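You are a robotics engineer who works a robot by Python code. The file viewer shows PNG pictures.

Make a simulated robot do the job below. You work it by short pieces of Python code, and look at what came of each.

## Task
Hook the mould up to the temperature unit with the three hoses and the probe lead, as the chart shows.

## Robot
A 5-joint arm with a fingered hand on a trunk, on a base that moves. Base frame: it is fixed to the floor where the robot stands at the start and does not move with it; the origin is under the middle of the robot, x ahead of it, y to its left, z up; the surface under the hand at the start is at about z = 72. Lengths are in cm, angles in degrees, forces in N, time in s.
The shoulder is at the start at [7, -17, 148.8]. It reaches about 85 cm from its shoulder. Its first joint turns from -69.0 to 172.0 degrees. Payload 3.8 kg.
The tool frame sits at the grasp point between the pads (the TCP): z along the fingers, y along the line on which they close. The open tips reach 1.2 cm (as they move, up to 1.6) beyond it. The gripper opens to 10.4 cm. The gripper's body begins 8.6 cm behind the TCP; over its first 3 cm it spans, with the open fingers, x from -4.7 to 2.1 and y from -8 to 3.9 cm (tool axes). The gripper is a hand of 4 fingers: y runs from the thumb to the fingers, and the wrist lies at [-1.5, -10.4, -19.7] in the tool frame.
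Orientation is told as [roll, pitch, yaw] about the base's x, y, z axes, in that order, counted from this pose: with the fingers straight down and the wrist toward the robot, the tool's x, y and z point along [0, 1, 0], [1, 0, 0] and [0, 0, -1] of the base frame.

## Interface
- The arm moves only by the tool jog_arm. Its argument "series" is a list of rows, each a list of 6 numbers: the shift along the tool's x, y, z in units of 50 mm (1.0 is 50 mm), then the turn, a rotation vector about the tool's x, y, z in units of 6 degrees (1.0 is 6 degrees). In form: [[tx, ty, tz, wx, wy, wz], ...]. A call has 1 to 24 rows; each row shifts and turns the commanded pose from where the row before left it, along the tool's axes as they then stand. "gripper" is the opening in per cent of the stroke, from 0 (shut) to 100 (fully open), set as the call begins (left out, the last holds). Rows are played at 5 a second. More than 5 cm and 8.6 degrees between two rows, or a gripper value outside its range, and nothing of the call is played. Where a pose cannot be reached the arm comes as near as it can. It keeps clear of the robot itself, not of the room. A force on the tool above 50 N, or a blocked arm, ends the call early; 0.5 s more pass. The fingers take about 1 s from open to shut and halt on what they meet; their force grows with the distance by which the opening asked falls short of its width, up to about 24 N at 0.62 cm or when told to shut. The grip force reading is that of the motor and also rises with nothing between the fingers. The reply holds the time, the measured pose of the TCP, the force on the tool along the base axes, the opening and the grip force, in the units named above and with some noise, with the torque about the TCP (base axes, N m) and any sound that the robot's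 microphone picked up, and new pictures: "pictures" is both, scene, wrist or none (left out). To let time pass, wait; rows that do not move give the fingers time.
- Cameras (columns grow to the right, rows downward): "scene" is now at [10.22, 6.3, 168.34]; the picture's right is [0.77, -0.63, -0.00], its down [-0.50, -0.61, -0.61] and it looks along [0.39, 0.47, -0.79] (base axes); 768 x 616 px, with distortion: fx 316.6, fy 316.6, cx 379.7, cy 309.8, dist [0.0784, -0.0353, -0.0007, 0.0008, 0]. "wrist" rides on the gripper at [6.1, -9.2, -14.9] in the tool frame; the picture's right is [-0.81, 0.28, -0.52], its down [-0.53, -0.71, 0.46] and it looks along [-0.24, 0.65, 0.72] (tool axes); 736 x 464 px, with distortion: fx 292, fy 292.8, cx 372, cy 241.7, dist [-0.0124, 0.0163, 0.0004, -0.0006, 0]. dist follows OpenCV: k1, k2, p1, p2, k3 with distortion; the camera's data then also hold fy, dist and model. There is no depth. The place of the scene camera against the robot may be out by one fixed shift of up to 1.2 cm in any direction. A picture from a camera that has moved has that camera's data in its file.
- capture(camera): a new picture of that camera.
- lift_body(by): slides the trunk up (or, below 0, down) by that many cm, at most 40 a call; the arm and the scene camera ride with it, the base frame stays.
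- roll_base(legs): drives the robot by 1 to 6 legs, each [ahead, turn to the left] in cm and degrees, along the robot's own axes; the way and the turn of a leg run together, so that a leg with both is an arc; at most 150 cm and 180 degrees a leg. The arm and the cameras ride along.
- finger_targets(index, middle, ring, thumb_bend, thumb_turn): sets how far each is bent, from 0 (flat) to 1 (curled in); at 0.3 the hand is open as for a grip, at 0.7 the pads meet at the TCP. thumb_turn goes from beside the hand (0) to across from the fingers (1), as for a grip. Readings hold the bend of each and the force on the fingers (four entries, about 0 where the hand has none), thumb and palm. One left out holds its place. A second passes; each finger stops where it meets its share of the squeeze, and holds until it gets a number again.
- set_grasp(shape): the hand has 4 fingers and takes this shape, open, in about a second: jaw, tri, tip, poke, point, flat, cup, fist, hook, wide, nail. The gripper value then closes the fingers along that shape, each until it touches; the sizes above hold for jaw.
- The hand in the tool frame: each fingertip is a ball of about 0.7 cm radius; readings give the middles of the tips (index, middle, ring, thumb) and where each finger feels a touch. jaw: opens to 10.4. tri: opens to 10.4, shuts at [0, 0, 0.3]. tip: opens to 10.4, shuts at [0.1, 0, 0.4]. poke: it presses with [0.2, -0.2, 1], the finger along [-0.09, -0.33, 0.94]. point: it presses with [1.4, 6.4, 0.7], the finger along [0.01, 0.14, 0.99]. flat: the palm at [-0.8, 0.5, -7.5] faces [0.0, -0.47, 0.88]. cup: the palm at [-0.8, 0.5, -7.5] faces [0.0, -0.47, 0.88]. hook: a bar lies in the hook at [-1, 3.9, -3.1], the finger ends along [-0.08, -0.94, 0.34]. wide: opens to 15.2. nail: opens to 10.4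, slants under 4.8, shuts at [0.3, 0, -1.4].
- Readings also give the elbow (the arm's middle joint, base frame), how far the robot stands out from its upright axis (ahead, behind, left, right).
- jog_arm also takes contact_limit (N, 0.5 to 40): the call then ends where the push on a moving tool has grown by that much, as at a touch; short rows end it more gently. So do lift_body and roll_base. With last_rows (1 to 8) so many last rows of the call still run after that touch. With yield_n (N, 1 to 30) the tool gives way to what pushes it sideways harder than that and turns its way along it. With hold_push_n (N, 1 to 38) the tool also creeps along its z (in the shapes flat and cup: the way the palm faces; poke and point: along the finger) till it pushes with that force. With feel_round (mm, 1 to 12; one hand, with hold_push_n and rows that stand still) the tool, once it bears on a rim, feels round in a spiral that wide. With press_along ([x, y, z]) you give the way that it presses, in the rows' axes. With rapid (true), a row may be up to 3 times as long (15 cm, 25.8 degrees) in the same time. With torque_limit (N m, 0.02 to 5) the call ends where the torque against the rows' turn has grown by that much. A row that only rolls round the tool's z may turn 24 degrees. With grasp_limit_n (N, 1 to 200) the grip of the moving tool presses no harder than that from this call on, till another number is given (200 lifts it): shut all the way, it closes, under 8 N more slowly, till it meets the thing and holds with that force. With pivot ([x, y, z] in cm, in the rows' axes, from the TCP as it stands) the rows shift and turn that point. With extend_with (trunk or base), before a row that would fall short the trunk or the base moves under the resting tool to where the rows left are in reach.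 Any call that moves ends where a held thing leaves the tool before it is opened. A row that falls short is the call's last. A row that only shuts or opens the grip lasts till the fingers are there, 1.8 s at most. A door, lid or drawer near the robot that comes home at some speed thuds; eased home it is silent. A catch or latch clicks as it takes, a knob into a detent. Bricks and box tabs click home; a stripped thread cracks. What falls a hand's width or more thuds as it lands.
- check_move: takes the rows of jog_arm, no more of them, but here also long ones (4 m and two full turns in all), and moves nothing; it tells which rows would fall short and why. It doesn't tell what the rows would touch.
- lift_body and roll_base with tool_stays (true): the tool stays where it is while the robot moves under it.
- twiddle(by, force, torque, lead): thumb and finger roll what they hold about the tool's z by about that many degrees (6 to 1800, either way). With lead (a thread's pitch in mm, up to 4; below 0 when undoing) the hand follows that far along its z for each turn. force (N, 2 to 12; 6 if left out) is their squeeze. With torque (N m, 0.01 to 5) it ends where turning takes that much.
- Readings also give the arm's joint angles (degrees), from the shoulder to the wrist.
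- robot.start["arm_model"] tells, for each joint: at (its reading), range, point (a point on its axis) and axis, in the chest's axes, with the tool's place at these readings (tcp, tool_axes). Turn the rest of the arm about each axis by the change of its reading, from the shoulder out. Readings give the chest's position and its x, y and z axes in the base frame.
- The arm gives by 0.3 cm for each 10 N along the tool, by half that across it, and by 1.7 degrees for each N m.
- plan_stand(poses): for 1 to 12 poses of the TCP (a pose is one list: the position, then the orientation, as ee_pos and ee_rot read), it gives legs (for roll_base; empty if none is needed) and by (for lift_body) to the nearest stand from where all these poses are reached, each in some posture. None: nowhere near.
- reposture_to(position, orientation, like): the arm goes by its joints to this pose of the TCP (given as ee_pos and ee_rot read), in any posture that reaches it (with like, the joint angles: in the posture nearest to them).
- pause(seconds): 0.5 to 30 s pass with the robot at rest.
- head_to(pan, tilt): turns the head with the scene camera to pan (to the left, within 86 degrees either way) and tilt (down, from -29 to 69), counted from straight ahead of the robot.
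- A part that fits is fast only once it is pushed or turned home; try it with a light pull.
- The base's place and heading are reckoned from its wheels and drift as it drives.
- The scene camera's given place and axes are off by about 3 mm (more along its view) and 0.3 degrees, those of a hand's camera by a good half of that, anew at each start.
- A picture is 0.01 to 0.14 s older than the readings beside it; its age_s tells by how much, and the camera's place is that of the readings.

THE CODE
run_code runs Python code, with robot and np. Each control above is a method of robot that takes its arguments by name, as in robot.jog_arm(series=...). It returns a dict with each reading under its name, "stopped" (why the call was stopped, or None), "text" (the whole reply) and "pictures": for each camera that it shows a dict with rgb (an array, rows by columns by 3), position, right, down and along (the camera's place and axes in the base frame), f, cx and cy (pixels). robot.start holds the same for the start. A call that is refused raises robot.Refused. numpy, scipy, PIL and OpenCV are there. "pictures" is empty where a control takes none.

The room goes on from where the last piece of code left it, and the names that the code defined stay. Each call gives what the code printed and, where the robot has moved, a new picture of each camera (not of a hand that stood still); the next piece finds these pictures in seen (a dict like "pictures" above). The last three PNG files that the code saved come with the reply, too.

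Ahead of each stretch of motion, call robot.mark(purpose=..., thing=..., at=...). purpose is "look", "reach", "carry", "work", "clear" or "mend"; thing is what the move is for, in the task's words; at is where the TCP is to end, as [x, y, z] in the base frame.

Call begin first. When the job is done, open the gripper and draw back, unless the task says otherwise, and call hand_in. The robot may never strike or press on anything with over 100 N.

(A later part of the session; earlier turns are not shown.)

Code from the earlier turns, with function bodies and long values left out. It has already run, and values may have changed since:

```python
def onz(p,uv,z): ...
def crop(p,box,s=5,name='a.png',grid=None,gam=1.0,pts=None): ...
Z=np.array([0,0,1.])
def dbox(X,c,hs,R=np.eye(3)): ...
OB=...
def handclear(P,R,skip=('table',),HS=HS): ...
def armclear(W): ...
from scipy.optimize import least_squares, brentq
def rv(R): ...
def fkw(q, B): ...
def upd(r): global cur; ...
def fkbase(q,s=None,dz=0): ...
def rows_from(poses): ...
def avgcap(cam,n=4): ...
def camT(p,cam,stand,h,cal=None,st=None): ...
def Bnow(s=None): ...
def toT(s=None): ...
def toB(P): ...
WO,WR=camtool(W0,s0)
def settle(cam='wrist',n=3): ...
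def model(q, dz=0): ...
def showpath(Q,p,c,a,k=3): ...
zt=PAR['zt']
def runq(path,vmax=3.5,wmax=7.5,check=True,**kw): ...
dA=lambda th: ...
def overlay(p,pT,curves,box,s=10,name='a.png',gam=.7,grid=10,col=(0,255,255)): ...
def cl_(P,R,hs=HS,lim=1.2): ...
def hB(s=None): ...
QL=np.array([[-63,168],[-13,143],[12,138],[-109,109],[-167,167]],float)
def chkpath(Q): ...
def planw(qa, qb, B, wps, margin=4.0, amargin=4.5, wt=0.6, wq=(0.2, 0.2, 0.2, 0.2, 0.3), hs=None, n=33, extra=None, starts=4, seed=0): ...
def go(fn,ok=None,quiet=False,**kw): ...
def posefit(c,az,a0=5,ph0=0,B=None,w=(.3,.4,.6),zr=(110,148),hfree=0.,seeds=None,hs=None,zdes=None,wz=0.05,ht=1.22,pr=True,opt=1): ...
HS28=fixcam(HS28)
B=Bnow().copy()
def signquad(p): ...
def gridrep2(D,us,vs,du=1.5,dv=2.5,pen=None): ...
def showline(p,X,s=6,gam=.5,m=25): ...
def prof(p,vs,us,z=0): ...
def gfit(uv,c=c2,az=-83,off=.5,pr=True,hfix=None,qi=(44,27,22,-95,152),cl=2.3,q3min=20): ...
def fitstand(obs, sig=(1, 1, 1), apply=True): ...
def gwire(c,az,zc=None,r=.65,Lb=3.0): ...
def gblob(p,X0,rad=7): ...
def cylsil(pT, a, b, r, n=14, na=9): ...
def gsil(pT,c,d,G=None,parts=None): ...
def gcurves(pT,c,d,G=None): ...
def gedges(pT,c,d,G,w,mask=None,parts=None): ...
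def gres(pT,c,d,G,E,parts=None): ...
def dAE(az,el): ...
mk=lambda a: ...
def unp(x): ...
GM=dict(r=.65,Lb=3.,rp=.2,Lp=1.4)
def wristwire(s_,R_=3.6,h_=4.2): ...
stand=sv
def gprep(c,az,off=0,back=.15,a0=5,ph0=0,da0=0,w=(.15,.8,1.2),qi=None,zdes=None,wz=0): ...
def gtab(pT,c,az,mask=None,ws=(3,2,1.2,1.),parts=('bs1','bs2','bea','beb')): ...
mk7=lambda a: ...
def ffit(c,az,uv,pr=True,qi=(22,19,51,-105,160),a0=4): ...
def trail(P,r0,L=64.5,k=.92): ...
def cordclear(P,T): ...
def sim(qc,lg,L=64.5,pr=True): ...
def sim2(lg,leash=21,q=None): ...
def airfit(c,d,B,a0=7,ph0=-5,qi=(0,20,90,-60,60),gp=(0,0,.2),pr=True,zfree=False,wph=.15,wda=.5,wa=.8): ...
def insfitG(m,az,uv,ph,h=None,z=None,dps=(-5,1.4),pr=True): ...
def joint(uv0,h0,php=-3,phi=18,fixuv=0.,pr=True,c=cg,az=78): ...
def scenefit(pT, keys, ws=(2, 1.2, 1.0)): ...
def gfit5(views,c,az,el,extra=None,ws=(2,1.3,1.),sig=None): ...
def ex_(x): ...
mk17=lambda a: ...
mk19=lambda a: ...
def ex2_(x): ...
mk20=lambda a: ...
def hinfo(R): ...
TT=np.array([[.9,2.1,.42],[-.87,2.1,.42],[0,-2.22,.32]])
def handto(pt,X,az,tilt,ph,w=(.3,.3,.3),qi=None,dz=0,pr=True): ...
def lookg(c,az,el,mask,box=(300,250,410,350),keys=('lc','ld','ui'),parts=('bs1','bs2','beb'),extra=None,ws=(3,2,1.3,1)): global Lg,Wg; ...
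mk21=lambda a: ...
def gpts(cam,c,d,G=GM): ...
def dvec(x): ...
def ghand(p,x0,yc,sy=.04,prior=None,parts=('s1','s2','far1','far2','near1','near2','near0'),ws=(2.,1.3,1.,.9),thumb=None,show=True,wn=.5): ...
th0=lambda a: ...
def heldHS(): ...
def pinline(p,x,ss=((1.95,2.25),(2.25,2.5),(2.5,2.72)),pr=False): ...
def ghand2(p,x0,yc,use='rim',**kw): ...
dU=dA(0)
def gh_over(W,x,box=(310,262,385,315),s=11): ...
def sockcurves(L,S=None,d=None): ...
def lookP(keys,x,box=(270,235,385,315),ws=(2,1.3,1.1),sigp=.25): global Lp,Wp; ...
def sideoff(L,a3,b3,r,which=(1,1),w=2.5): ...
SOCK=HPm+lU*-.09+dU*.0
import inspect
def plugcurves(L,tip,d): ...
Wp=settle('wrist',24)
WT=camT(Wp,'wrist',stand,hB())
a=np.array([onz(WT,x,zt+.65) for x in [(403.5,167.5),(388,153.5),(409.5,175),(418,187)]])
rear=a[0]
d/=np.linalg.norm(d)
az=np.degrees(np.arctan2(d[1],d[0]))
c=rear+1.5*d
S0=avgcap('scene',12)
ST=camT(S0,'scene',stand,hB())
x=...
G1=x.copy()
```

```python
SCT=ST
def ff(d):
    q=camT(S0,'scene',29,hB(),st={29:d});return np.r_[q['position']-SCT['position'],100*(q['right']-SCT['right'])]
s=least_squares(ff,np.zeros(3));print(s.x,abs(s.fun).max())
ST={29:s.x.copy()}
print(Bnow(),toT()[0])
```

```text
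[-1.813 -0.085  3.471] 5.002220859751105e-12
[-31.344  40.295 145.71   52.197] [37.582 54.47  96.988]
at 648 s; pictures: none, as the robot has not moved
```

```python
B=Bnow();print(B)
def posefit(X,pt,az,a,ph,z=None,w=(.3,.3,.3),marg=1.2,qi=(15,30,51,-92,129),pr=True,B=None):
    B=Bnow() if B is None else B
    def f(x):
        p,R,W,_=fkw(x[:5],[B[0],B[1],x[5],B[3]]);a_=np.degrees(np.arctan2(R[1,0],R[0,0]));d=dA(a_)
        return np.r_[20*(p+R@pt-X),w[0]*(a_-az),w[1]*(np.degrees(np.arcsin(R[2,0]))-a),w[2]*(np.degrees(np.arctan2(R[:,2]@np.cross(Z,d),-R[2,2]))-ph),3*np.clip(QL[:,0]-x[:5],0,None),3*np.clip(x[:5]-QL[:,1],0,None),
            (20*(x[5]-z) if z else 5*max(0,x[5]-147.6)),8*max(0,marg-handclear(p,R,('table','foot'),HS28)),5*max(0,2-armclear(W[None])[0])]
    s=least_squares(f,np.r_[qi,z or 145]);x=s.x;p,R,W,_=fkw(x[:5],[B[0],B[1],x[5],B[3]])
    if pr: print(np.round(X,1),round(az),'q',x[:5].round(0),'z %.1f'%x[5],hinfo(R),'arm %.1f'%armclear(W[None])[0],{k:float(v[0]) for k,v in cl_(p,R,HS28,2).items() if k not in('table',)},'cost %.1f'%s.cost)
    return x
pt=np.array([0,0,.37])
for s in (0,.7,1.4):
    X=np.r_[G1[:2],zt+1.1]-s*dA(G1[2]);posefit(X,pt,G1[2],0,0,w=(.2,.3,.3))
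for u,v in[(35,33),(33,33),(33,31),(31,33),(31,31),(29,33),(29,31),(27,33),(35,30),(35,28)]:
    for az in(-20,-5):posefit(np.array([u,v,zt+.75]),pt,az,1,0,w=(.3,.8,1.))
```

```text
[-31.344  40.295 145.71   52.197]
[38.2 34.5 86.2] -17 q [ 34.  33.  12. -59. 129.] z 147.7 [-6.2  9.8 10.5] arm 4.3 {'mould': 1.8, 'plateR': 1.8, 'plugD': 0.1} cost 53.0
[37.5 34.7 86.2] -17 q [ 34.  32.  12. -62. 130.] z 147.7 [-7.8  8.9  9.8] arm 4.4 {'mould': 1.7, 'plugD': -0.1} cost 68.0
[36.8 34.9 86.2] -17 q [ 34.  32.  12. -64. 133.] z 147.7 [-10.8   8.6   9.4] arm 4.5 {'mould': 1.6, 'plugD': -0.3} cost 84.5
[35.  33.  85.9] -20 q [ 35.  32.  12. -71. 137.] z 146.5 [-17.7   6.5   5. ] arm 3.7 {'mould': 0.6, 'plateR': 1.5, 'plugD': 1.0} cost 37.4
[35.  33.  85.9] -5 q [ 18.  33.  41. -80. 122.] z 145.7 [5.  3.4 1.7] arm 5.6 {'mould': 0.7, 'plugD': 0.7, 'hoseD': 1.8} cost 16.9
[33.  33.  85.9] -20 q [ 25.  31.  26. -77. 134.] z 147.8 [-10.5   4.5   2.2] arm 5.4 {'mould': 0.8, 'plugD': 0.8, 'hoseD': 1.8} cost 16.7
[33.  33.  85.9] -5 q [ 18.  32.  40. -82. 125.] z 146.9 [1.5 2.1 1.1] arm 6.5 {'mould': 1.3, 'plugD': 1.0, 'hoseD': 1.7} cost 4.1
[33.  31.  85.9] -20 q [ 20.  32.  32. -79. 133.] z 147.7 [-7.8  5.5  0.5] arm 5.9 {'mould': 1.0} cost 14.4
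[33.  31.  85.9] -5 q [ 18.  32.  36. -79. 126.] z 147.6 [0.3 2.6 0.3] arm 6.3 {'mould': 1.1} cost 2.2
[31.  33.  85.9] -20 q [ 23.  30.  30. -84. 137.] z 147.7 [-12.8   3.4  -0.5] arm 6.1 {'mould': 1.1, 'plugD': 1.6, 'hoseD': 1.5} cost 4.5
[31.  33.  85.9] -5 q [ 19.  30.  37. -84. 130.] z 147.6 [-4.7  1.  -0.3] arm 6.8 {'mould': 1.6, 'plugD': 2.0, 'hoseD': 1.5} cost 0.0
[31.  31.  85.9] -20 q [ 21.  31.  32. -83. 136.] z 147.7 [-11.6   3.6  -1.8] arm 6.1 {'mould': 1.1} cost 7.2
[31.  31.  85.9] -5 q [ 17.  31.  38. -84. 129.] z 147.7 [-3.6  1.2 -1.6] arm 6.9 {'mould': 1.7} cost 1.5
[29.  33.  85.9] -20 q [ 26.  29.  25. -86. 140.] z 147.8 [-18.2   1.5  -3.1] arm 5.9 {'mould': 1.2, 'hoseD': 1.4} cost 5.4
[29.  33.  85.9] -5 q [ 13.  30.  48. -89. 131.] z 147.6 [-2.6  1.5 -1.3] arm 9.1 {'hoseD': 1.6} cost 1.2
[29.  31.  85.9] -20 q [ 24.  30.  26. -86. 139.] z 147.8 [-17.5   1.6  -4.3] arm 5.9 {'mould': 1.2} cost 10.5
[29.  31.  85.9] -5 q [ 10.  31.  50. -88. 130.] z 147.7 [-0.7  1.9 -2.4] arm 9.5 {} cost 4.1
[27.  33.  85.9] -20 q [ 13.  28.  48. -93. 139.] z 147.7 [-10.7   2.9  -3.5] arm 9.6 {} cost 11.3
[27.  33.  85.9] -5 q [  7.  29.  56. -92. 133.] z 147.7 [-1.   1.9 -1.6] arm 10.4 {} cost 2.3
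[35.  30.  85.9] -20 q [ 17.  34.  36. -75. 128.] z 147.2 [0.  6.9 1.3] arm 5.6 {'mould': 1.0, 'plateR': 1.8} cost 31.7
[35.  30.  85.9] -5 q [ 16.  34.  38. -74. 122.] z 147.2 [6.1 4.5 0.9] arm 5.7 {'mould': 1.1} cost 10.5
[35.  28.  85.9] -20 q [ 14.  35.  41. -77. 128.] z 146.3 [ 0.7  7.5 -1. ] arm 5.5 {'mould': 1.0, 'plateR': 1.0} cost 35.4
[35.  28.  85.9] -5 q [ 15.  35.  36. -72. 121.] z 147.6 [6.8 4.5 0. ] arm 5.5 {'mould': 1.1, 'plateR': 1.3} cost 10.9
at 648 s; pictures: none, as the robot has not moved
```

```python
for z in(147.3,145.7):
  for s in (0,.6):
    for az,a,ph in[(-17,12,15),(-17,12,22),(-17,18,22),(-5,10,15),(-5,10,22),(-5,15,20),(5,8,15)]:
        X=np.r_[G1[:2],zt+1.2]-s*dA(G1[2]);posefit(X,pt,az,a,ph,z=z,w=(.3,.3,.3),marg=1.)
```

```text
[38.2 34.5 86.3] -17 q [  6.  33.  53. -60. 154.] z 147.3 [-11.   28.9  22.7] arm 9.5 {'plateR': 2.0, 'plugD': 0.5} cost 26.8
[38.2 34.5 86.3] -17 q [  4.  34.  54. -58. 156.] z 147.3 [-12.7  30.6  26.1] arm 10.0 {'plugD': 0.6} cost 23.2
[38.2 34.5 86.3] -17 q [  3.  34.  55. -57. 157.] z 147.3 [-12.7  31.3  27.5] arm 10.3 {'plugD': 0.7} cost 14.6
[38.2 34.5 86.3] -5 q [  4.  34.  54. -58. 144.] z 147.3 [ 1.6 27.5 17.8] arm 9.6 {'plugD': 0.6} cost 22.8
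[38.2 34.5 86.3] -5 q [  2.  34.  56. -56. 147.] z 147.3 [-1.  29.7 21.4] arm 10.2 {'plugD': 0.7} cost 22.1
[38.2 34.5 86.3] -5 q [  2.  34.  56. -55. 147.] z 147.3 [-0.7 30.  21.8] arm 10.3 {'plugD': 0.7} cost 14.4
[38.2 34.5 86.3] 5 q [  3.  35.  55. -56. 136.] z 147.3 [11.1 25.9 14.1] arm 9.7 {'plateR': 2.0, 'plugD': 0.7} cost 20.1
[37.6 34.7 86.3] -17 q [  3.  34.  56. -59. 154.] z 147.3 [-9.2 30.1 24.5] arm 10.6 {'plugD': 0.4, 'hoseD': 2.0} cost 32.6
[37.6 34.7 86.3] -17 q [  1.  34.  58. -56. 157.] z 147.3 [-11.6  31.8  28.4] arm 11.0 {'plugD': 0.6} cost 27.6
[37.6 34.7 86.3] -17 q [  0.  34.  58. -55. 158.] z 147.3 [-11.6  32.3  29.6] arm 11.0 {'plugD': 0.6} cost 18.4
[37.6 34.7 86.3] -5 q [  1.  34.  58. -56. 145.] z 147.3 [ 2.8 29.  19.7] arm 10.7 {'plugD': 0.5, 'hoseD': 1.9} cost 27.5
[37.6 34.7 86.3] -5 q [ -1.  35.  58. -54. 148.] z 147.3 [ 0.  31.  23.4] arm 11.2 {'plugD': 0.6, 'hoseD': 1.9} cost 25.6
[37.6 34.7 86.3] -5 q [ -1.  35.  59. -53. 148.] z 147.3 [ 0.4 31.2 23.6] arm 11.2 {'plugD': 0.7, 'hoseD': 1.9} cost 17.7
[37.6 34.7 86.3] 5 q [  0.  35.  58. -54. 136.] z 147.3 [12.3 26.9 15. ] arm 10.6 {'plugD': 0.6, 'hoseD': 1.8} cost 24.1
[38.2 34.5 86.3] -17 q [ 36.  33.  12. -67. 142.] z 145.7 [-21.7  12.3  10.3] arm 3.2 {'mould': 1.3, 'plateR': 1.2, 'plugD': 0.1} cost 34.3
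[38.2 34.5 86.3] -17 q [  1.  35.  60. -61. 158.] z 145.7 [-12.2  32.   26.4] arm 10.5 {'plugD': 0.6} cost 26.2
[38.2 34.5 86.3] -17 q [  0.  35.  61. -60. 159.] z 145.7 [-12.2  32.6  27.7] arm 10.7 {'plugD': 0.6} cost 16.8
[38.2 34.5 86.3] -5 q [  0.  36.  61. -59. 146.] z 145.7 [ 2.3 29.7 18.7] arm 10.4 {'plugD': 0.6} cost 25.7
[38.2 34.5 86.3] -5 q [ -1.  36.  61. -58. 149.] z 145.7 [-0.6 31.1 21.4] arm 10.6 {'plugD': 0.7} cost 24.9
[38.2 34.5 86.3] -5 q [ -1.  36.  61. -58. 149.] z 145.7 [-0.3 31.4 21.7] arm 10.7 {'plugD': 0.7} cost 16.6
[38.2 34.5 86.3] 5 q [ -0.  36.  61. -58. 138.] z 145.7 [11.6 27.8 14.2] arm 10.3 {'plateR': 2.0, 'plugD': 0.7} cost 23.0
[37.6 34.7 86.3] -17 q [ -0.  35.  62. -61. 155.] z 145.7 [-8.6 31.5 24.6] arm 10.9 {'plugD': 0.4, 'hoseD': 1.9} cost 35.7
[37.6 34.7 86.3] -17 q [ -2.  35.  63. -59. 159.] z 145.7 [-11.1  33.1  28.7] arm 10.9 {'plugD': 0.6, 'hoseD': 2.0} cost 30.6
[37.6 34.7 86.3] -17 q [ -2.  35.  63. -58. 159.] z 145.7 [-11.1  33.5  29.8] arm 10.9 {'plugD': 0.6, 'hoseD': 2.0} cost 20.7
[37.6 34.7 86.3] -5 q [ -2.  36.  63. -58. 146.] z 145.7 [ 3.3 30.3 19.6] arm 11.1 {'plugD': 0.5, 'hoseD': 1.8} cost 30.2
[37.6 34.7 86.3] -5 q [ -3.  36.  64. -56. 150.] z 145.7 [ 0.4 32.3 23.4] arm 11.1 {'plugD': 0.6, 'hoseD': 1.9} cost 28.3
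[37.6 34.7 86.3] -5 q [ -3.  36.  64. -56. 150.] z 145.7 [ 0.8 32.4 23.6] arm 11.1 {'plugD': 0.7, 'hoseD': 1.9} cost 19.8
[37.6 34.7 86.3] 5 q [ -2.  36.  63. -57. 138.] z 145.7 [12.7 28.3 14.7] arm 11.0 {'plugD': 0.6, 'hoseD': 1.8} cost 26.7
at 648 s; pictures: none, as the robot has not moved
```

```python
def HSo(pc):
    h=HS28.copy();dy=(pc-28)*.052
    for i in list(range(20)): h[i,1]+=dy*np.clip((h[i,2]+8)/8.4,0,1)
    for i in range(30,40): h[i,1]-=dy*np.clip((h[i,2]+9.5)/9.8,0,1)
    return h
def dcyl(X,a,b,r):
    a=np.array(a,float);b=np.array(b,float);t=np.clip((X-a)@(b-a)/((b-a)@(b-a)),0,1);return np.linalg.norm(X-a-t[...,None]*(b-a),axis=-1)-r
def clD(P,R,hs):
    X=hs[:,:3]@R.T+P;return min((dcyl(X,(41,39.7,89.5),(35.3,39.7,89.5),1.0)-hs[:,3]).min(),(dcyl(X,(35,39.7,89.5),(31,40.2,88.5),.6)-hs[:,3]).min())
def dense(hs):
    out=[hs]
    for a,b in((0,10),(10,20),(20,30),(30,40)): out.append((hs[a:b-1]+hs[a+1:b])/2)
    return np.vstack(out)
def k0fit(c,az,z,a0=8,ph0=10,pc=22,back=.45,off=0,q3=18,mD=.55,pr=True,qi=(33,33,18,-70,140),hgt=.12):
    hs=dense(HSo(pc));hc=HSo(13);B=Bnow()
    def f(q):
        p,R=model(q,z-B[2]);a_,t_,ph=np.degrees(np.arctan2(R[1,0],R[0,0])),np.degrees(np.arcsin(R[2,0])),None
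        ph=np.degrees(np.arctan2(R[:,2]@np.cross(Z,dA(a_)),-R[2,2]));W=fkw(q,[B[0],B[1],z,B[3]])[2]
        X=p+R@pt;low=((hs[:,:3]@R.T+p)[:,2]-hs[:,3]).min()-zt;tg=np.r_[c[:2],0]-back*dA(az)+off*dA(az-90)
        return np.r_[20*(X-tg)[:2],20*(low-hgt),.3*(a_-az),.4*(t_-a0),.4*(ph-ph0),1*max(0,q3-q[2]),20*max(0,mD-clD(p,R,hs)),8*max(0,1.3-handclear(p,R,('table','foot','plugD','hoseD'),hs)),5*max(0,2-armclear(W[None])[0])]
    s=least_squares(f,qi);q=s.x;p,R=model(q,z-B[2]);W=fkw(q,[B[0],B[1],z,B[3]])[2]
    if pr: print('z',z,'q',q.round(0),hinfo(R),'TCP',p.round(2),'arm %.1f D %.2f'%(armclear(W[None])[0],clD(p,R,hs)),{k:float(v[0]) for k,v in cl_(p,R,hs,2.5).items() if k not in('table','plugD','hoseD')},'tip heights',((hc[[0,10,30],:3]@R.T+p)[:,2]-zt).round(2),'cost %.1f'%s.cost)
    return q
def k1fit(z,pr=True,qi=(19,30,37,-84,130),uv=(31,32.5),az0=-8,a0=2,wu=.5):
    hs=dense(HSo(20));B=Bnow()
    def f(q):
        p,R=model(q,z-B[2]);a_,t_=np.degrees(np.arctan2(R[1,0],R[0,0])),np.degrees(np.arcsin(R[2,0]))
        ph=np.degrees(np.arctan2(R[:,2]@np.cross(Z,dA(a_)),-R[2,2]));W=fkw(q,[B[0],B[1],z,B[3]])[2];X=p+R@pt
        return np.r_[wu*(X[:2]-uv),20*(X[2]-zt-.72),.15*(a_-az0),1.5*(t_-a0),1.5*ph,1*max(0,22-q[2]),20*max(0,1.5-clD(p,R,hs)),8*max(0,1.6-handclear(p,R,('table','foot','plugD','hoseD'),hs)),5*max(0,2-armclear(W[None])[0])]
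    s=least_squares(f,qi);q=s.x;p,R=model(q,z-B[2]);W=fkw(q,[B[0],B[1],z,B[3]])[2]
    if pr: print('   F1 q',q.round(0),hinfo(R),'TCP',p.round(2),'arm %.1f D %.2f'%(armclear(W[None])[0],clD(p,R,hs)),{k:float(v[0]) for k,v in cl_(p,R,hs,2.5).items() if k not in('table','plugD','hoseD')},'cost %.1f'%s.cost)
    return q
for z in(147.6,146.5,145.7,144.5,143,141,139):
    k0fit(G1,G1[2],z);k1fit(z)
```

```text
z 147.6 q [ 31.  32.  17. -66. 146.] [-21.1  15.1  11.8] TCP [37.63 34.44 86.94] arm 4.5 D 0.35 {'mould': 1.9, 'plateR': 1.8} tip heights [1.43 0.96 1.83] cost 20.2
   F1 q [ 19.  30.  36. -84. 132.] [-6.   2.  -0.1] TCP [31.09 33.15 86.2 ] arm 6.8 D 1.79 {'mould': 1.6} cost 0.1
z 146.5 q [ 33.  32.  17. -69. 147.] [-23.8  14.6  10.6] TCP [37.64 34.42 86.9 ] arm 3.8 D 0.32 {'mould': 1.8, 'plateR': 1.7} tip heights [1.4  0.95 1.76] cost 25.9
   F1 q [ 17.  31.  42. -86. 130.] [-3.   2.1 -0.3] TCP [31.6  33.37 86.2 ] arm 6.9 D 1.50 {'mould': 1.6} cost 0.5
z 145.7 q [ 34.  32.  17. -71. 148.] [-25.5  14.2   9.8] TCP [37.64 34.41 86.87] arm 3.4 D 0.30 {'mould': 1.7, 'plateR': 1.7} tip heights [1.38 0.94 1.71] cost 30.2
   F1 q [ 16.  32.  46. -87. 128.] [-0.5  2.1 -0.5] TCP [32.05 33.29 86.2 ] arm 6.9 D 1.50 {'mould': 1.6} cost 1.1
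z 144.5 q [ 35.  33.  17. -75. 149.] [-27.6  13.6   8.5] TCP [37.65 34.4  86.83] arm 2.7 D 0.28 {'mould': 1.5, 'plateR': 1.5} tip heights [1.35 0.93 1.63] cost 36.2
   F1 q [ 14.  33.  50. -89. 125.] [ 3.1  2.2 -0.8] TCP [32.7  33.19 86.2 ] arm 6.9 D 1.50 {'mould': 1.6} cost 2.6
z 143 q [ 37.  33.  17. -79. 155.] [-34.5  15.    8. ] TCP [37.64 34.45 86.88] arm 2.0 D 0.28 {'mould': 1.1, 'plateR': 1.2} tip heights [1.44 0.98 1.68] cost 46.3
   F1 q [   7.   30.   67. -100.  129.] [ 3.4  2.2 -0.5] TCP [28.28 36.46 86.2 ] arm 7.6 D 1.50 {} cost 4.6
z 141 q [ 33.  33.  27. -88. 162.] [-40.4  19.3   7.4] TCP [37.61 34.42 86.95] arm 1.4 D 0.20 {'mould': 1.1, 'plateR': 1.1} tip heights [1.61 1.01 1.73] cost 84.3
   F1 q [   8.   30.   70. -104.  129.] [ 2.7  2.2 -0.5] TCP [28.36 37.85 86.2 ] arm 6.2 D 1.50 {'plugC': 2.3} cost 6.0
z 139 q [ 27.  34.  41. -96. 168.] [-42.7  24.5   8.9] TCP [37.6  34.4  87.07] arm 2.0 D 0.14 {'mould': 1.2, 'plateR': 1.1} tip heights [1.8  1.05 1.88] cost 112.9
   F1 q [ 37.  36.  20. -91. 138.] [-24.4   4.3  -0.8] TCP [36.71 32.54 86.29] arm -0.1 D 1.44 {'mould': -0.5, 'plateR': 0.7} cost 218.2
at 648 s; pictures: none, as the robot has not moved
```

```python
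def k0fit(c,az,z,pc=20,back=.45,off=.5,q3=16,mD=.5,pr=True,qi=(33,33,18,-70,140),hgt=.05,waz=.3,mm=1.2,wt=8):
    hs=dense(HSo(pc));hc=HSo(13);B=Bnow()
    def f(q):
        p,R=model(q,z-B[2]);a_=np.degrees(np.arctan2(R[1,0],R[0,0]));W=fkw(q,[B[0],B[1],z,B[3]])[2]
        X=p+R@pt;low=((hs[:,:3]@R.T+p)[:,2]-hs[:,3]).min()-zt;tg=np.r_[c[:2],0]-back*dA(az)+off*dA(az-90);th=(p+R@hc[30,:3])[2]-zt
        return np.r_[20*(X-tg)[:2],40*(low-hgt),waz*(a_-az),wt*(th-.8),2*max(0,q3-q[2]),30*max(0,mD-clD(p,R,hs)),15*max(0,mm-handclear(p,R,('table','foot','plugD','hoseD'),hs)),5*max(0,2-armclear(W[None])[0])]
    s=least_squares(f,qi);q=s.x;p,R=model(q,z-B[2]);W=fkw(q,[B[0],B[1],z,B[3]])[2]
    if pr: print('z',z,'q',q.round(0),hinfo(R),'TCP',p.round(2),'arm %.1f D %.2f'%(armclear(W[None])[0],clD(p,R,hs)),{k:float(v[0]) for k,v in cl_(p,R,hs,2.5).items() if k not in('table','plugD','hoseD')},'tip heights',((hc[[0,10,30],:3]@R.T+p)[:,2]-zt).round(2),'cost %.1f'%s.cost)
    return q
for z in(147.6,146.5,145.7,144.5):
    for waz in(.3,.1): k0fit(G1,G1[2],z,waz=waz)
```

```text
z 147.6 q [ 30.  32.  19. -65. 135.] [-10.7  11.4   9.3] TCP [37.49 34.13 86.67] arm 4.5 D 0.57 {'mould': 1.7, 'plateR': 2.3} tip heights [1.14 0.78 1.5 ] cost 18.0
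z 147.6 q [ 22.  33.  32. -66. 120.] [9.  7.7 6.4] TCP [37.53 34.13 86.55] arm 5.5 D 0.53 {'mould': 1.2, 'plateR': 2.5} tip heights [1.01 0.77 1.3 ] cost 11.8
z 146.5 q [ 32.  33.  18. -68. 135.] [-12.1   9.8   8.1] TCP [37.5  34.13 86.62] arm 3.8 D 0.49 {'mould': 1.5, 'plateR': 2.3} tip heights [1.08 0.78 1.42] cost 13.8
z 146.5 q [ 32.  33.  17. -67. 128.] [-6.1  7.1  7.5] TCP [37.53 34.11 86.57] arm 3.7 D 0.49 {'mould': 1.2, 'plateR': 2.4} tip heights [1.   0.78 1.35] cost 10.9
z 145.7 q [ 34.  33.  16. -70. 135.] [-13.4   8.6   7.4] TCP [37.51 34.11 86.59] arm 3.2 D 0.48 {'mould': 1.3, 'plateR': 2.2} tip heights [1.05 0.78 1.37] cost 11.8
z 145.7 q [ 34.  33.  16. -70. 132.] [-11.1   7.6   7.2] TCP [37.53 34.1  86.57] arm 3.2 D 0.48 {'mould': 1.2, 'plateR': 2.2} tip heights [1.02 0.78 1.35] cost 10.7
z 144.5 q [ 35.  33.  16. -74. 138.] [-18.    8.8   6.6] TCP [37.52 34.08 86.57] arm 2.6 D 0.46 {'mould': 1.2, 'plateR': 1.9} tip heights [1.05 0.78 1.33] cost 11.2
z 144.5 q [ 35.  33.  16. -74. 138.] [-18.1   8.9   6.6] TCP [37.52 34.08 86.57] arm 2.6 D 0.46 {'mould': 1.2, 'plateR': 1.9} tip heights [1.05 0.78 1.33] cost 11.2
at 648 s; pictures: none, as the robot has not moved
```

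```python
OB['plugG']=(np.array([37.7,54.63,96.5]),np.array([2.1,.55,.55]),np.eye(3))
zT=Bnow()[2]
qK0=k0fit(G1,G1[2],zT,q3=19)
P0,R0=model(qK0)
def nearpose(Pt,Rt,qi,wr=(1,1,1),q3=None):
    def f(q):
        p,R=model(q);return np.r_[20*(p-Pt),np.array(wr)*np.degrees(rv(R@Rt.T))*.3,0 if q3 is None else 1*max(0,q3-q[2])]
    return least_squares(f,qi).x
qS=nearpose(P0+[-.3,-.3,3.0],R0,qK0);PS,RS=model(qS);print(qS.round(1),PS.round(2),hinfo(RS))
Pn,Rn=toT();qU=nearpose(Pn-Rn[:,2]*2.6-[.2,0,0],Rn,cur.q);print(qU.round(1),model(qU)[0].round(2),hinfo(model(qU)[1]))
hs=HSo(20);B=Bnow()
Q,p,c_,a_=planw(cur.q,qS,B,[Pn-Rn[:,2]*3.2-[.2,0,0],(36.6,48,100.2),(36.2,40,97.5),(36.6,35,93.5)],margin=2.5,amargin=3.2,hs=hs,wt=.9)
showpath(Q,p,c_,a_,2);print(chkpath(Q))
for q in Q[:8]:
    P_,R_=model(q);print((R_.T@(SOCK-1.5*dU-P_)).round(2),cl_(P_,R_,dense(hs),1.5))
```

```text
z 145.71 q [ 32.  33.  19. -71. 136.] [-13.8   9.5   7.2] TCP [37.51 34.09 86.6 ] arm 3.4 D 0.47 {'mould': 1.3, 'plateR': 2.2} tip heights [1.08 0.78 1.37] cost 12.5
[ 25.2  33.9  36.1 -85.1 137.5] [37.21 33.79 89.6 ] [-13.3  10.2   2.8]
[  36.8   25.7   51.7 -101.4  126.4] [37.2  53.74 99.48] [-1.1  4.3 14.8]
    [ 39.  25.  43. -94. 126.] [37.5 54.4 96.8] hand 0.3 arm 5.8
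    [ 41.  25.  44. -99. 127.] [37.4 54.1 98.8] hand 1.1 arm 7.7
    [  42.   26.   44. -104.  127.] [ 37.2  53.3 100.3] hand 2.3 arm 9.1
    [  42.   27.   45. -106.  128.] [ 37.   52.  100.8] hand 2.6 arm 9.5
    [  41.   28.   44. -108.  128.] [ 36.8  50.2 100.7] hand 2.8 arm 9.3
    [  40.   29.   44. -108.  129.] [ 36.6  48.2 100.2] hand 3.0 arm 8.8
    [  39.   30.   43. -109.  130.] [36.4 46.3 99.7] hand 2.9 arm 8.5
    [  38.   31.   43. -109.  131.] [36.3 44.5 99.3] hand 2.9 arm 8.3
    [  37.   32.   42. -109.  132.] [36.3 43.  98.8] hand 2.8 arm 8.3
    [  36.   32.   42. -108.  132.] [36.2 41.5 98.2] hand 2.7 arm 8.3
    [  34.   33.   42. -107.  133.] [36.3 39.9 97.4] hand 2.6 arm 8.3
    [  33.   34.   41. -105.  134.] [36.3 38.3 96.5] hand 2.5 arm 8.5
    [  31.   34.   41. -103.  135.] [36.3 36.7 95.5] hand 2.5 arm 8.9
    [  29.   35.   40. -100.  136.] [36.4 35.4 94.3] hand 2.5 arm 8.0
    [ 28.  35.  39. -96. 136.] [36.6 34.5 92.9] hand 2.5 arm 6.9
    [ 27.  34.  38. -91. 137.] [36.9 34.  91.3] hand 2.0 arm 5.9
    [ 25.  34.  36. -85. 138.] [37.1 33.8 89.4] hand 1.2 arm 5.1
every row is in reach
[ 0.68 -0.    0.58] {'probe': (0.9, [0.9, 1.7, 0.4]), 'plugG': (0.4, [0.0, -1.8, 0.3])}
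[0.66 0.1  1.62] {'probe': (1.1, [0.9, 1.7, 0.4]), 'plugG': (0.6, [-0.9, 1.7, 0.4])}
[0.69 0.1  2.61] {'probe': (1.5, [0.9, 1.7, 0.4]), 'plugG': (1.2, [-0.9, 1.7, 0.4])}
[ 0.75 -0.06  3.48] {}
[ 0.83 -0.42  4.19] {}
[ 0.88 -0.98  4.68] {}
[ 0.9  -1.75  4.98] {}
[ 0.86 -2.68  5.08] {}
at 648 s; pictures: scene, wrist
```

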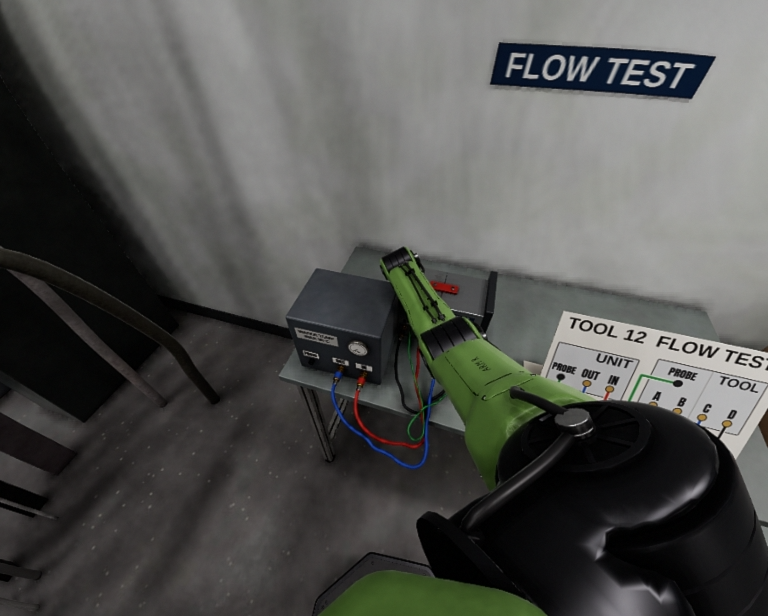

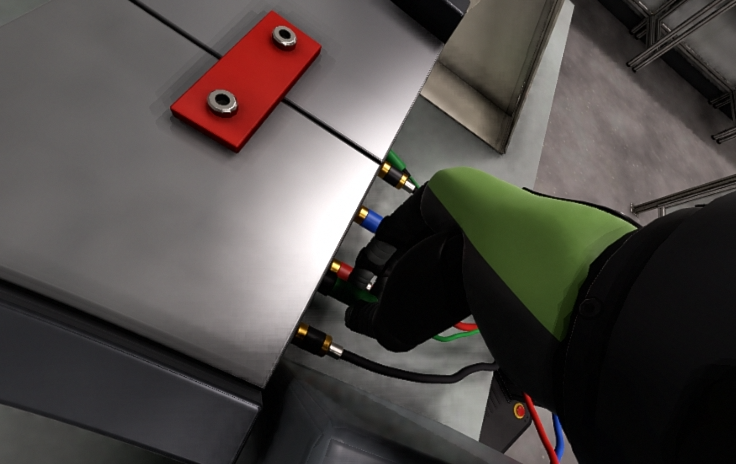

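```python
qS=nearpose(P0+[-.4,-.5,3.2],R0,qK0,wr=(1.6,.8,.6));PS,RS=model(qS);print(qS.round(1),PS.round(2),hinfo(RS),cl_(PS,RS,dense(hs),2.5))
Q,p,c_,a_=planw(cur.q,qS,B,[Pn-Rn[:,2]*3.2-[.2,0,0],(36.6,48,100.2),(36.2,40,97.5),(36.6,35,93.5)],margin=2.5,amargin=3.2,hs=hs,wt=.9)
print(c_.round(1),a_.min(),chkpath(Q))
assert c_[4:].min()>1.1
robot.mark(purpose='clear',thing='green probe plug in the tool PROBE socket',at=[float(x) for x in toB(model(Q[5])[0])])
go('jog_arm',series=[[0]*6]*2,gripper=20,quiet=True);print(cur.r['finger_gap'],cur.r['finger forces'],cur.r['force'])
rows=rows_from([fkbase(q) for q in [cur.q,Q[1],Q[2],Q[4],Q[6]]])
go('jog_arm',series=rows,quiet=True,contact_limit=5);print(toT()[0].round(2),model(Q[6])[0].round(2),cur.r['force'])
```

```text
[ 40.9  34.9   9.  -76.1 133. ] [37.11 33.59 89.79] [-18.9   3.7   4.8] {'mould': (1.6, [0.0, -4.0, -9.5]), 'plateR': (1.1, [0.2, -5.0, -13.5]), 'plugD': (1.8, [0.0, -3.1, -1.8])}
[0.3 0.6 1.1 1.8 2.4 2.5 2.6 2.7 2.8 2.8 2.9 2.8 2.9 2.9 2.9 2.9 2.8 2.8 2.7 2.6 2.6 2.5 2.5 2.5 2.5 2.6 2.5 2.4 2.3 2.1 1.8 1.4 1.2] 4.386829876473582 every row is in reach
2.1 [0.0, 0.1, 0.1, 0.0, 0.0, 0.0] [0.0, -0.6, 0.2]
[ 36.86  52.05 100.83] [ 36.9   52.01 100.84] [0.0, -0.5, -0.3]
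at 652 s; pictures: scene, wrist
```

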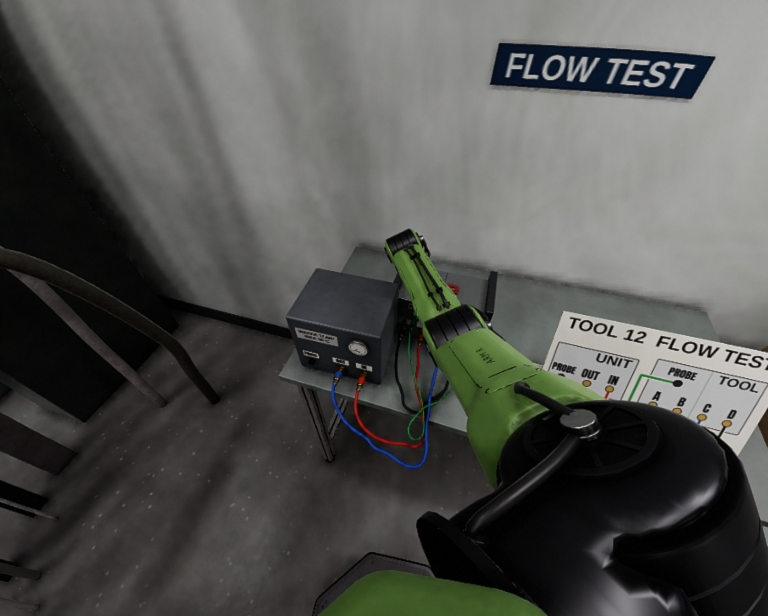

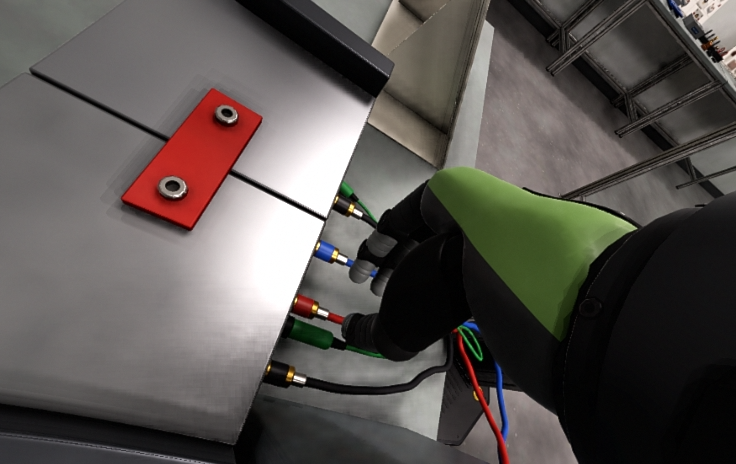

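```python
qK0=k0fit(G1,G1[2],Bnow()[2],q3=19);P0,R0=model(qK0);hd=dense(hs)
def sfit(Pt,qi,q3=30,mm=2.0):
    def f(q):
        p,R=model(q);h=[np.degrees(np.arctan2(R[1,0],R[0,0])),np.degrees(np.arcsin(R[2,0]))]
        return np.r_[10*(p-Pt),.15*(h[0]+13),.15*(h[1]-10),.3*(q[2]-q3),10*max(0,mm-handclear(p,R,('table','foot'),hd))]
    return least_squares(f,qi).x
qS=sfit(P0+[-.4,-.4,3.2],qK0);PS,RS=model(qS);print(qS.round(1),PS.round(2),hinfo(RS),cl_(PS,RS,hd,2.5))
for t in np.linspace(0,1,6):
    q=qS+(qK0-qS)*t;P_,R_=model(q);print(P_.round(2),hinfo(R_),'D %.2f'%clD(P_,R_,hd),{k:float(v[0]) for k,v in cl_(P_,R_,hd,2.5).items()})
B=Bnow()
Q,p,c_,a_=planw(cur.q,qS,B,[(36.5,46,99.8),(36.2,39.5,97.2),(36.5,35,93.3)],margin=2.5,amargin=3.5,hs=hs,wt=.7)
showpath(Q,p,c_,a_,3);print(chkpath(Q))
```

```text
z 145.83 q [ 32.  33.  19. -71. 135.] [-13.6   9.4   7.3] TCP [37.51 34.09 86.6 ] arm 3.6 D 0.47 {'mould': 1.3, 'plateR': 2.2} tip heights [1.07 0.78 1.37] cost 12.4
[ 30.1  33.8  28.7 -85.4 146.9] [37.12 33.51 89.9 ] [-25.   13.    3.8] {'mould': (2.1, [0.0, -3.5, -2.7]), 'plateR': (2.0, [0.0, -3.5, -2.7]), 'plugD': (1.8, [0.0, -3.1, -1.8])}
[37.12 33.51 89.9 ] [-25.   13.    3.8] D 2.16 {'mould': 2.1, 'plateR': 2.0, 'plugD': 1.8}
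[37.25 33.62 89.2 ] [-22.7  12.1   4.5] D 1.71 {'mould': 2.1, 'plateR': 2.0, 'plugD': 1.4}
[37.36 33.73 88.52] [-20.5  11.3   5.2] D 1.36 {'mould': 2.1, 'plateR': 2.0, 'table': 2.0, 'plugD': 1.0}
[37.44 33.85 87.85] [-18.2  10.6   5.9] D 1.02 {'mould': 2.1, 'plateR': 2.0, 'table': 1.3, 'plugD': 0.7}
[37.49 33.97 87.21] [-15.9  10.    6.6] D 0.72 {'mould': 1.9, 'plateR': 2.1, 'table': 0.7, 'plugD': 0.5}
[37.51 34.09 86.6 ] [-13.6   9.4   7.3] D 0.47 {'mould': 1.3, 'plateR': 2.2, 'table': 0.0, 'plugD': 0.2}
    [  42.   27.   44. -106.  128.] [ 36.7  52.  101. ] hand 2.9 arm 9.6
    [  41.   28.   43. -107.  130.] [ 36.6  49.9 100.6] hand 3.0 arm 9.2
    [  40.   29.   43. -108.  131.] [ 36.6  47.9 100.2] hand 2.9 arm 8.9
    [  39.   30.   42. -108.  133.] [36.5 45.8 99.7] hand 2.8 arm 8.6
    [  38.   31.   41. -108.  135.] [36.4 43.7 99.1] hand 2.7 arm 8.4
    [  37.   32.   40. -108.  136.] [36.2 41.7 98.3] hand 2.7 arm 8.2
    [  35.   33.   39. -106.  138.] [36.2 39.9 97.3] hand 2.6 arm 8.2
    [  34.   33.   38. -104.  140.] [36.2 38.1 96.2] hand 2.5 arm 8.3
    [  32.   34.   36. -101.  142.] [36.2 36.3 94.9] hand 2.5 arm 8.4
    [ 31.  34.  34. -96. 144.] [36.3 34.7 93.3] hand 2.5 arm 7.0
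    [ 31.  34.  31. -90. 146.] [36.6 33.8 91.4] hand 2.4 arm 5.6
    [ 30.  34.  29. -85. 147.] [37.  33.5 90.1] hand 1.9 arm 4.9
every row is in reach
at 652 s; pictures: scene, wrist
```

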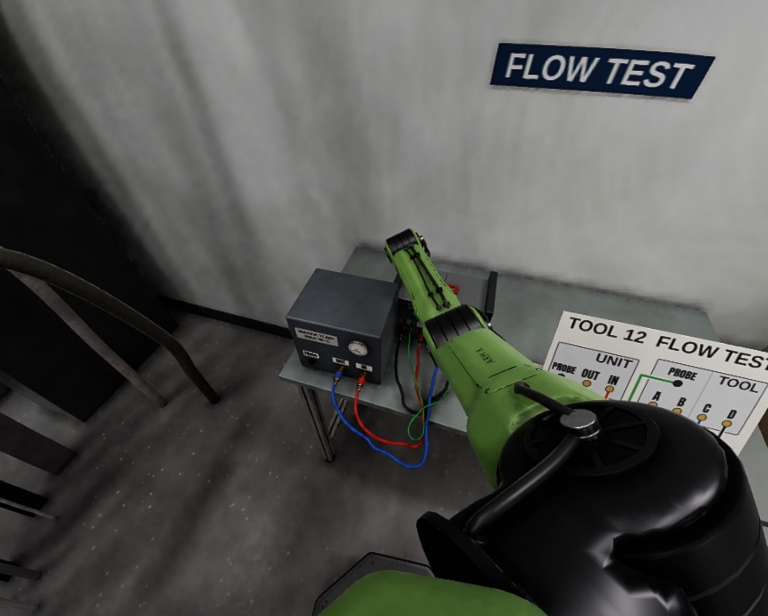

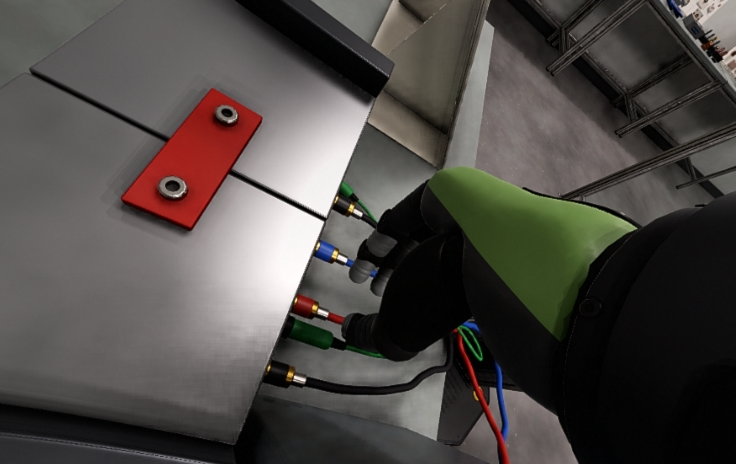

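```python
def vis(cam,X,skip=('table','foot','plugG')):
    L=cam+np.outer(np.linspace(.02,.93,120),X-cam);return min(dbox(L,*OB[k]).min() for k in('mould','plateR','plugD'))
gc=np.r_[G1[:2],zt+.65];gd=dA(G1[2])
for q in list(Q[::2])+[qK0]:
    P_,R_=model(q);cam=P_+R_@WO;print(P_.round(1),'cam',cam.round(1),[round(float(vis(cam,gc+s*gd+[0,0,.3])),2) for s in(-1.5,0,1.5)])
Wp=settle('wrist',16);WT=camT(Wp,'wrist',stand,hB())
overlay(WT,WT,gcurves(WT,gc,gd)+[np.array([(41,39.7,89.5),(34,39.7,89.5)])],np.array((320,165,400,245)),10,'a.png',gam=.6)
```

```text
[ 36.9  52.1 100.8] cam [ 43.9  57.2 117.3] [0.48, -0.02, -0.65]
[ 36.8  50.6 100.6] cam [ 44.1  55.9 116.9] [0.54, -0.12, -0.75]
[ 36.7  49.2 100.3] cam [ 44.3  54.7 116.4] [0.4, -0.21, -0.87]
[ 36.7  47.9 100.1] cam [ 44.4  53.5 116. ] [0.27, -0.33, -0.94]
[36.7 46.5 99.7] cam [ 44.5  52.3 115.6] [0.16, -0.41, -1.03]
[36.6 45.2 99.4] cam [ 44.6  51.1 115.1] [0.06, -0.47, -1.1]
[36.5 43.7 99. ] cam [ 44.6  49.9 114.6] [-0.02, -0.53, -1.15]
[36.4 42.3 98.5] cam [ 44.6  48.6 114. ] [-0.06, -0.6, -1.18]
[36.3 41.1 97.9] cam [ 44.5  47.5 113.3] [-0.11, -0.63, -1.18]
[36.3 39.9 97.2] cam [ 44.4  46.4 112.6] [-0.14, -0.67, -1.2]
[36.3 38.7 96.4] cam [ 44.3  45.3 111.9] [-0.18, -0.69, -1.2]
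[36.3 37.5 95.6] cam [ 44.1  44.2 111.1] [-0.21, -0.69, -1.19]
[36.3 36.3 94.7] cam [ 44.   43.1 110.2] [-0.28, -0.71, -1.2]
[36.3 35.2 93.7] cam [ 43.8  42.  109.4] [-0.32, -0.7, -1.18]
[36.5 34.3 92.6] cam [ 43.5  41.1 108.4] [-0.31, -0.71, -1.12]
[36.8 33.8 91.3] cam [ 43.2  40.4 107.4] [-0.31, -0.66, -1.06]
[37.1 33.5 89.9] cam [ 42.8  39.9 106.4] [-0.27, -0.58, -0.93]
[37.5 34.1 86.6] cam [ 42.6  40.3 103.4] [-0.69, -0.88, -1.07]
at 652 s; pictures: a.png
```

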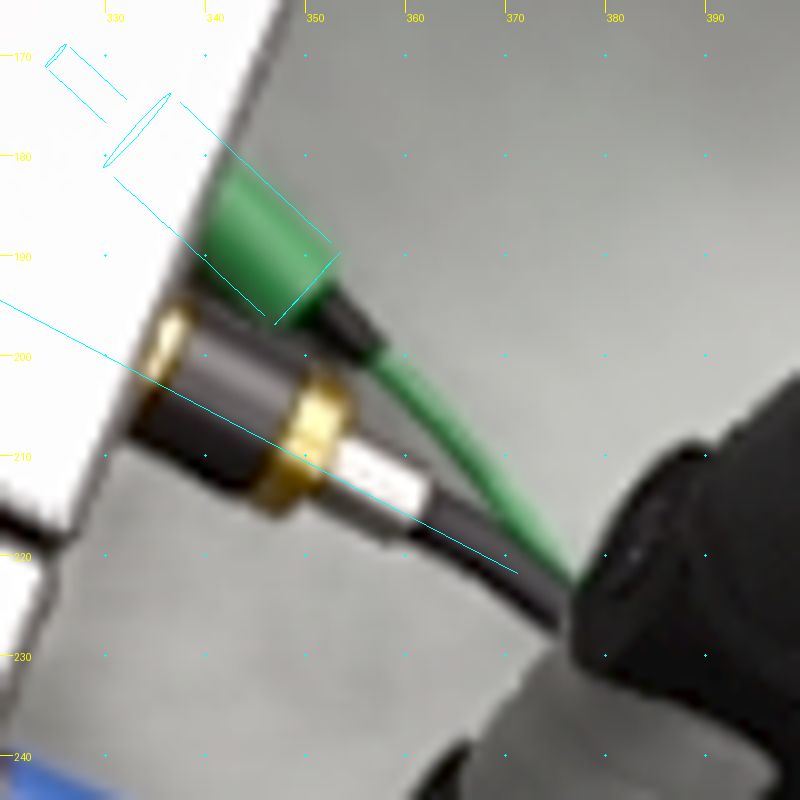

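```python
qS=sfit(P0+[-2.6,-.1,3.2],qK0,q3=36);PS,RS=model(qS);cam=PS+RS@WO;print(qS.round(1),PS.round(2),hinfo(RS),cl_(PS,RS,hd,2.5),cam.round(1),[round(float(vis(cam,gc+s*gd+[0,0,.3])),2) for s in(-1.5,0,1.5)])
Q,p,c_,a_=planw(cur.q,qS,B,[(36.0,46,99.6),(35.3,39.5,96.8),(34.9,35.3,93.3)],margin=2.5,amargin=3.5,hs=hs,wt=.7)
print(c_.round(1),a_.min(),chkpath(Q));assert c_.min()>1.7 and vis(cam,gc+[0,0,.3])>0
robot.mark(purpose='reach',thing='free plug of the green probe lead',at=[float(x) for x in toB(P0)])
runq(Q,vmax=2.5,wmax=6)
```

```text
[ 26.4  32.   35.2 -91.7 162.5] [34.93 33.72 89.96] [-36.4  19.5   4. ] {'plugD': (1.7, [0.0, -3.1, -1.8])} [ 40.3  39.9 106.7] [1.57, 1.22, 0.86]
[2.9 3.  3.1 3.1 3.1 3.1 3.1 3.1 3.1 3.1 3.  3.  3.  3.  3.  3.  3.  3.  3.  3.  3.1 3.2 3.2 3.3 3.2 3.  2.8 2.7 2.6 2.5 2.3 2.  1.7] 5.333908267307313 every row is in reach
rows 11
stopped None; time_s 654.6; ee_pos [27.95, 37.4, 89.87]; ee_rot [19.6, 3.4, -115.3]; force [-0.6, -0.2, -0.4]; torque [0.01, -0.01, 0.03]
finger_gap 2.11; gripper_force 0.0; finger forces [0.1, 0.1, 0.0, 0.1, 0.1, 0.0]
fingertips [[0.88, 1.72, 0.38], [-0.85, 1.71, 0.35], [-2.45, -0.71, -5.7], [-0.01, -1.76, 0.21]]
joint angles [26.2, 31.9, 0.0, 35.5, 0.0, -92.2, 162.6]; chest position [-38.45, 32.17, 145.83]; 
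  >> joints allow a turn about the tool's z of: [0.0, 0.0]
q err [-0.174 -0.063  0.289 -0.463  0.065]
at 655 s; pictures: scene, wrist
```

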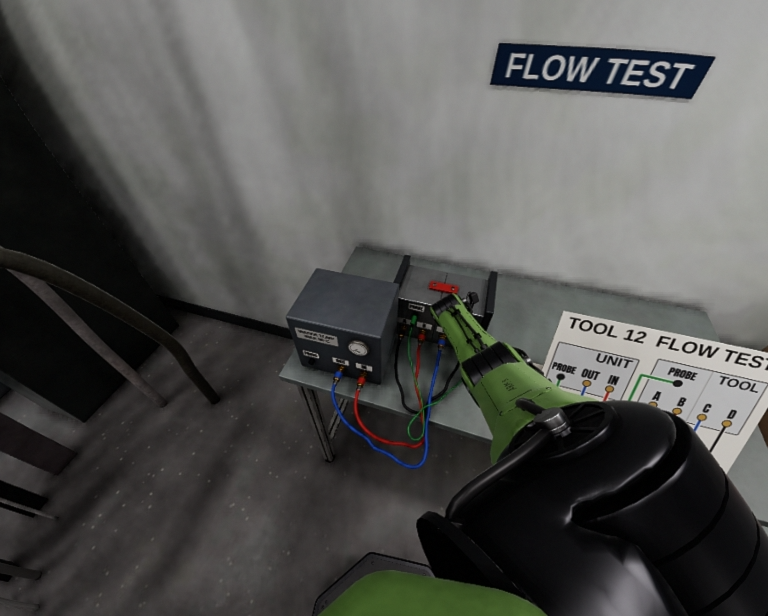

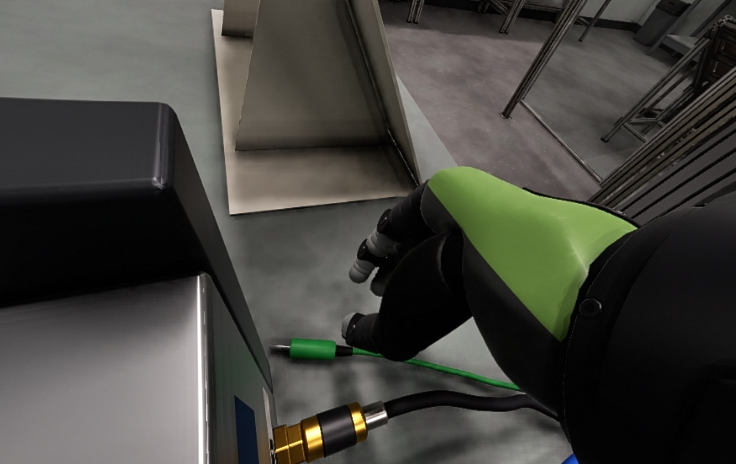

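```python
Wp=settle('wrist',16);WT=camT(Wp,'wrist',stand,hB())
x=gtab(WT,np.r_[G1[0],G1[1]+.1],G1[2]);G1=x.copy();gc=np.r_[G1[:2],zt+.65];gd=dA(G1[2])
CD=cylsil(WT,np.array([40.9,39.7,89.5]),np.array([37.3,39.7,89.5]),1.0)
overlay(WT,WT,gcurves(WT,gc,gd)+[CD['s1'],CD['s2'],np.array([(41,39.7,89.5),(34,39.7,89.5)]),np.array([(40.9,34.9,zt),(40.9,34.9,103.6),(40.9,36.7,103.6),(40.9,36.7,zt)])],np.array((240,310,440,464)),6,'a.png',gam=.6)
print([onz(WT,x,zt+.22).round(1) for x in[(355,351),(400,360),(440,368),(480,379),(515,388)]])
print(toT()[0],hinfo(toT()[1]))
```

```text
plug [ 38.15  34.75 -18.61] med 0.13
[array([35.3, 35.6, 85.3]), array([32.3, 37.1, 85.3]), array([29.6, 38.4, 85.3]), array([26.9, 40. , 85.3]), array([24.6, 41.3, 85.3])]
[34.831 33.7   89.85 ] [-36.6  19.5   3.6]
at 655 s; pictures: a.png
```

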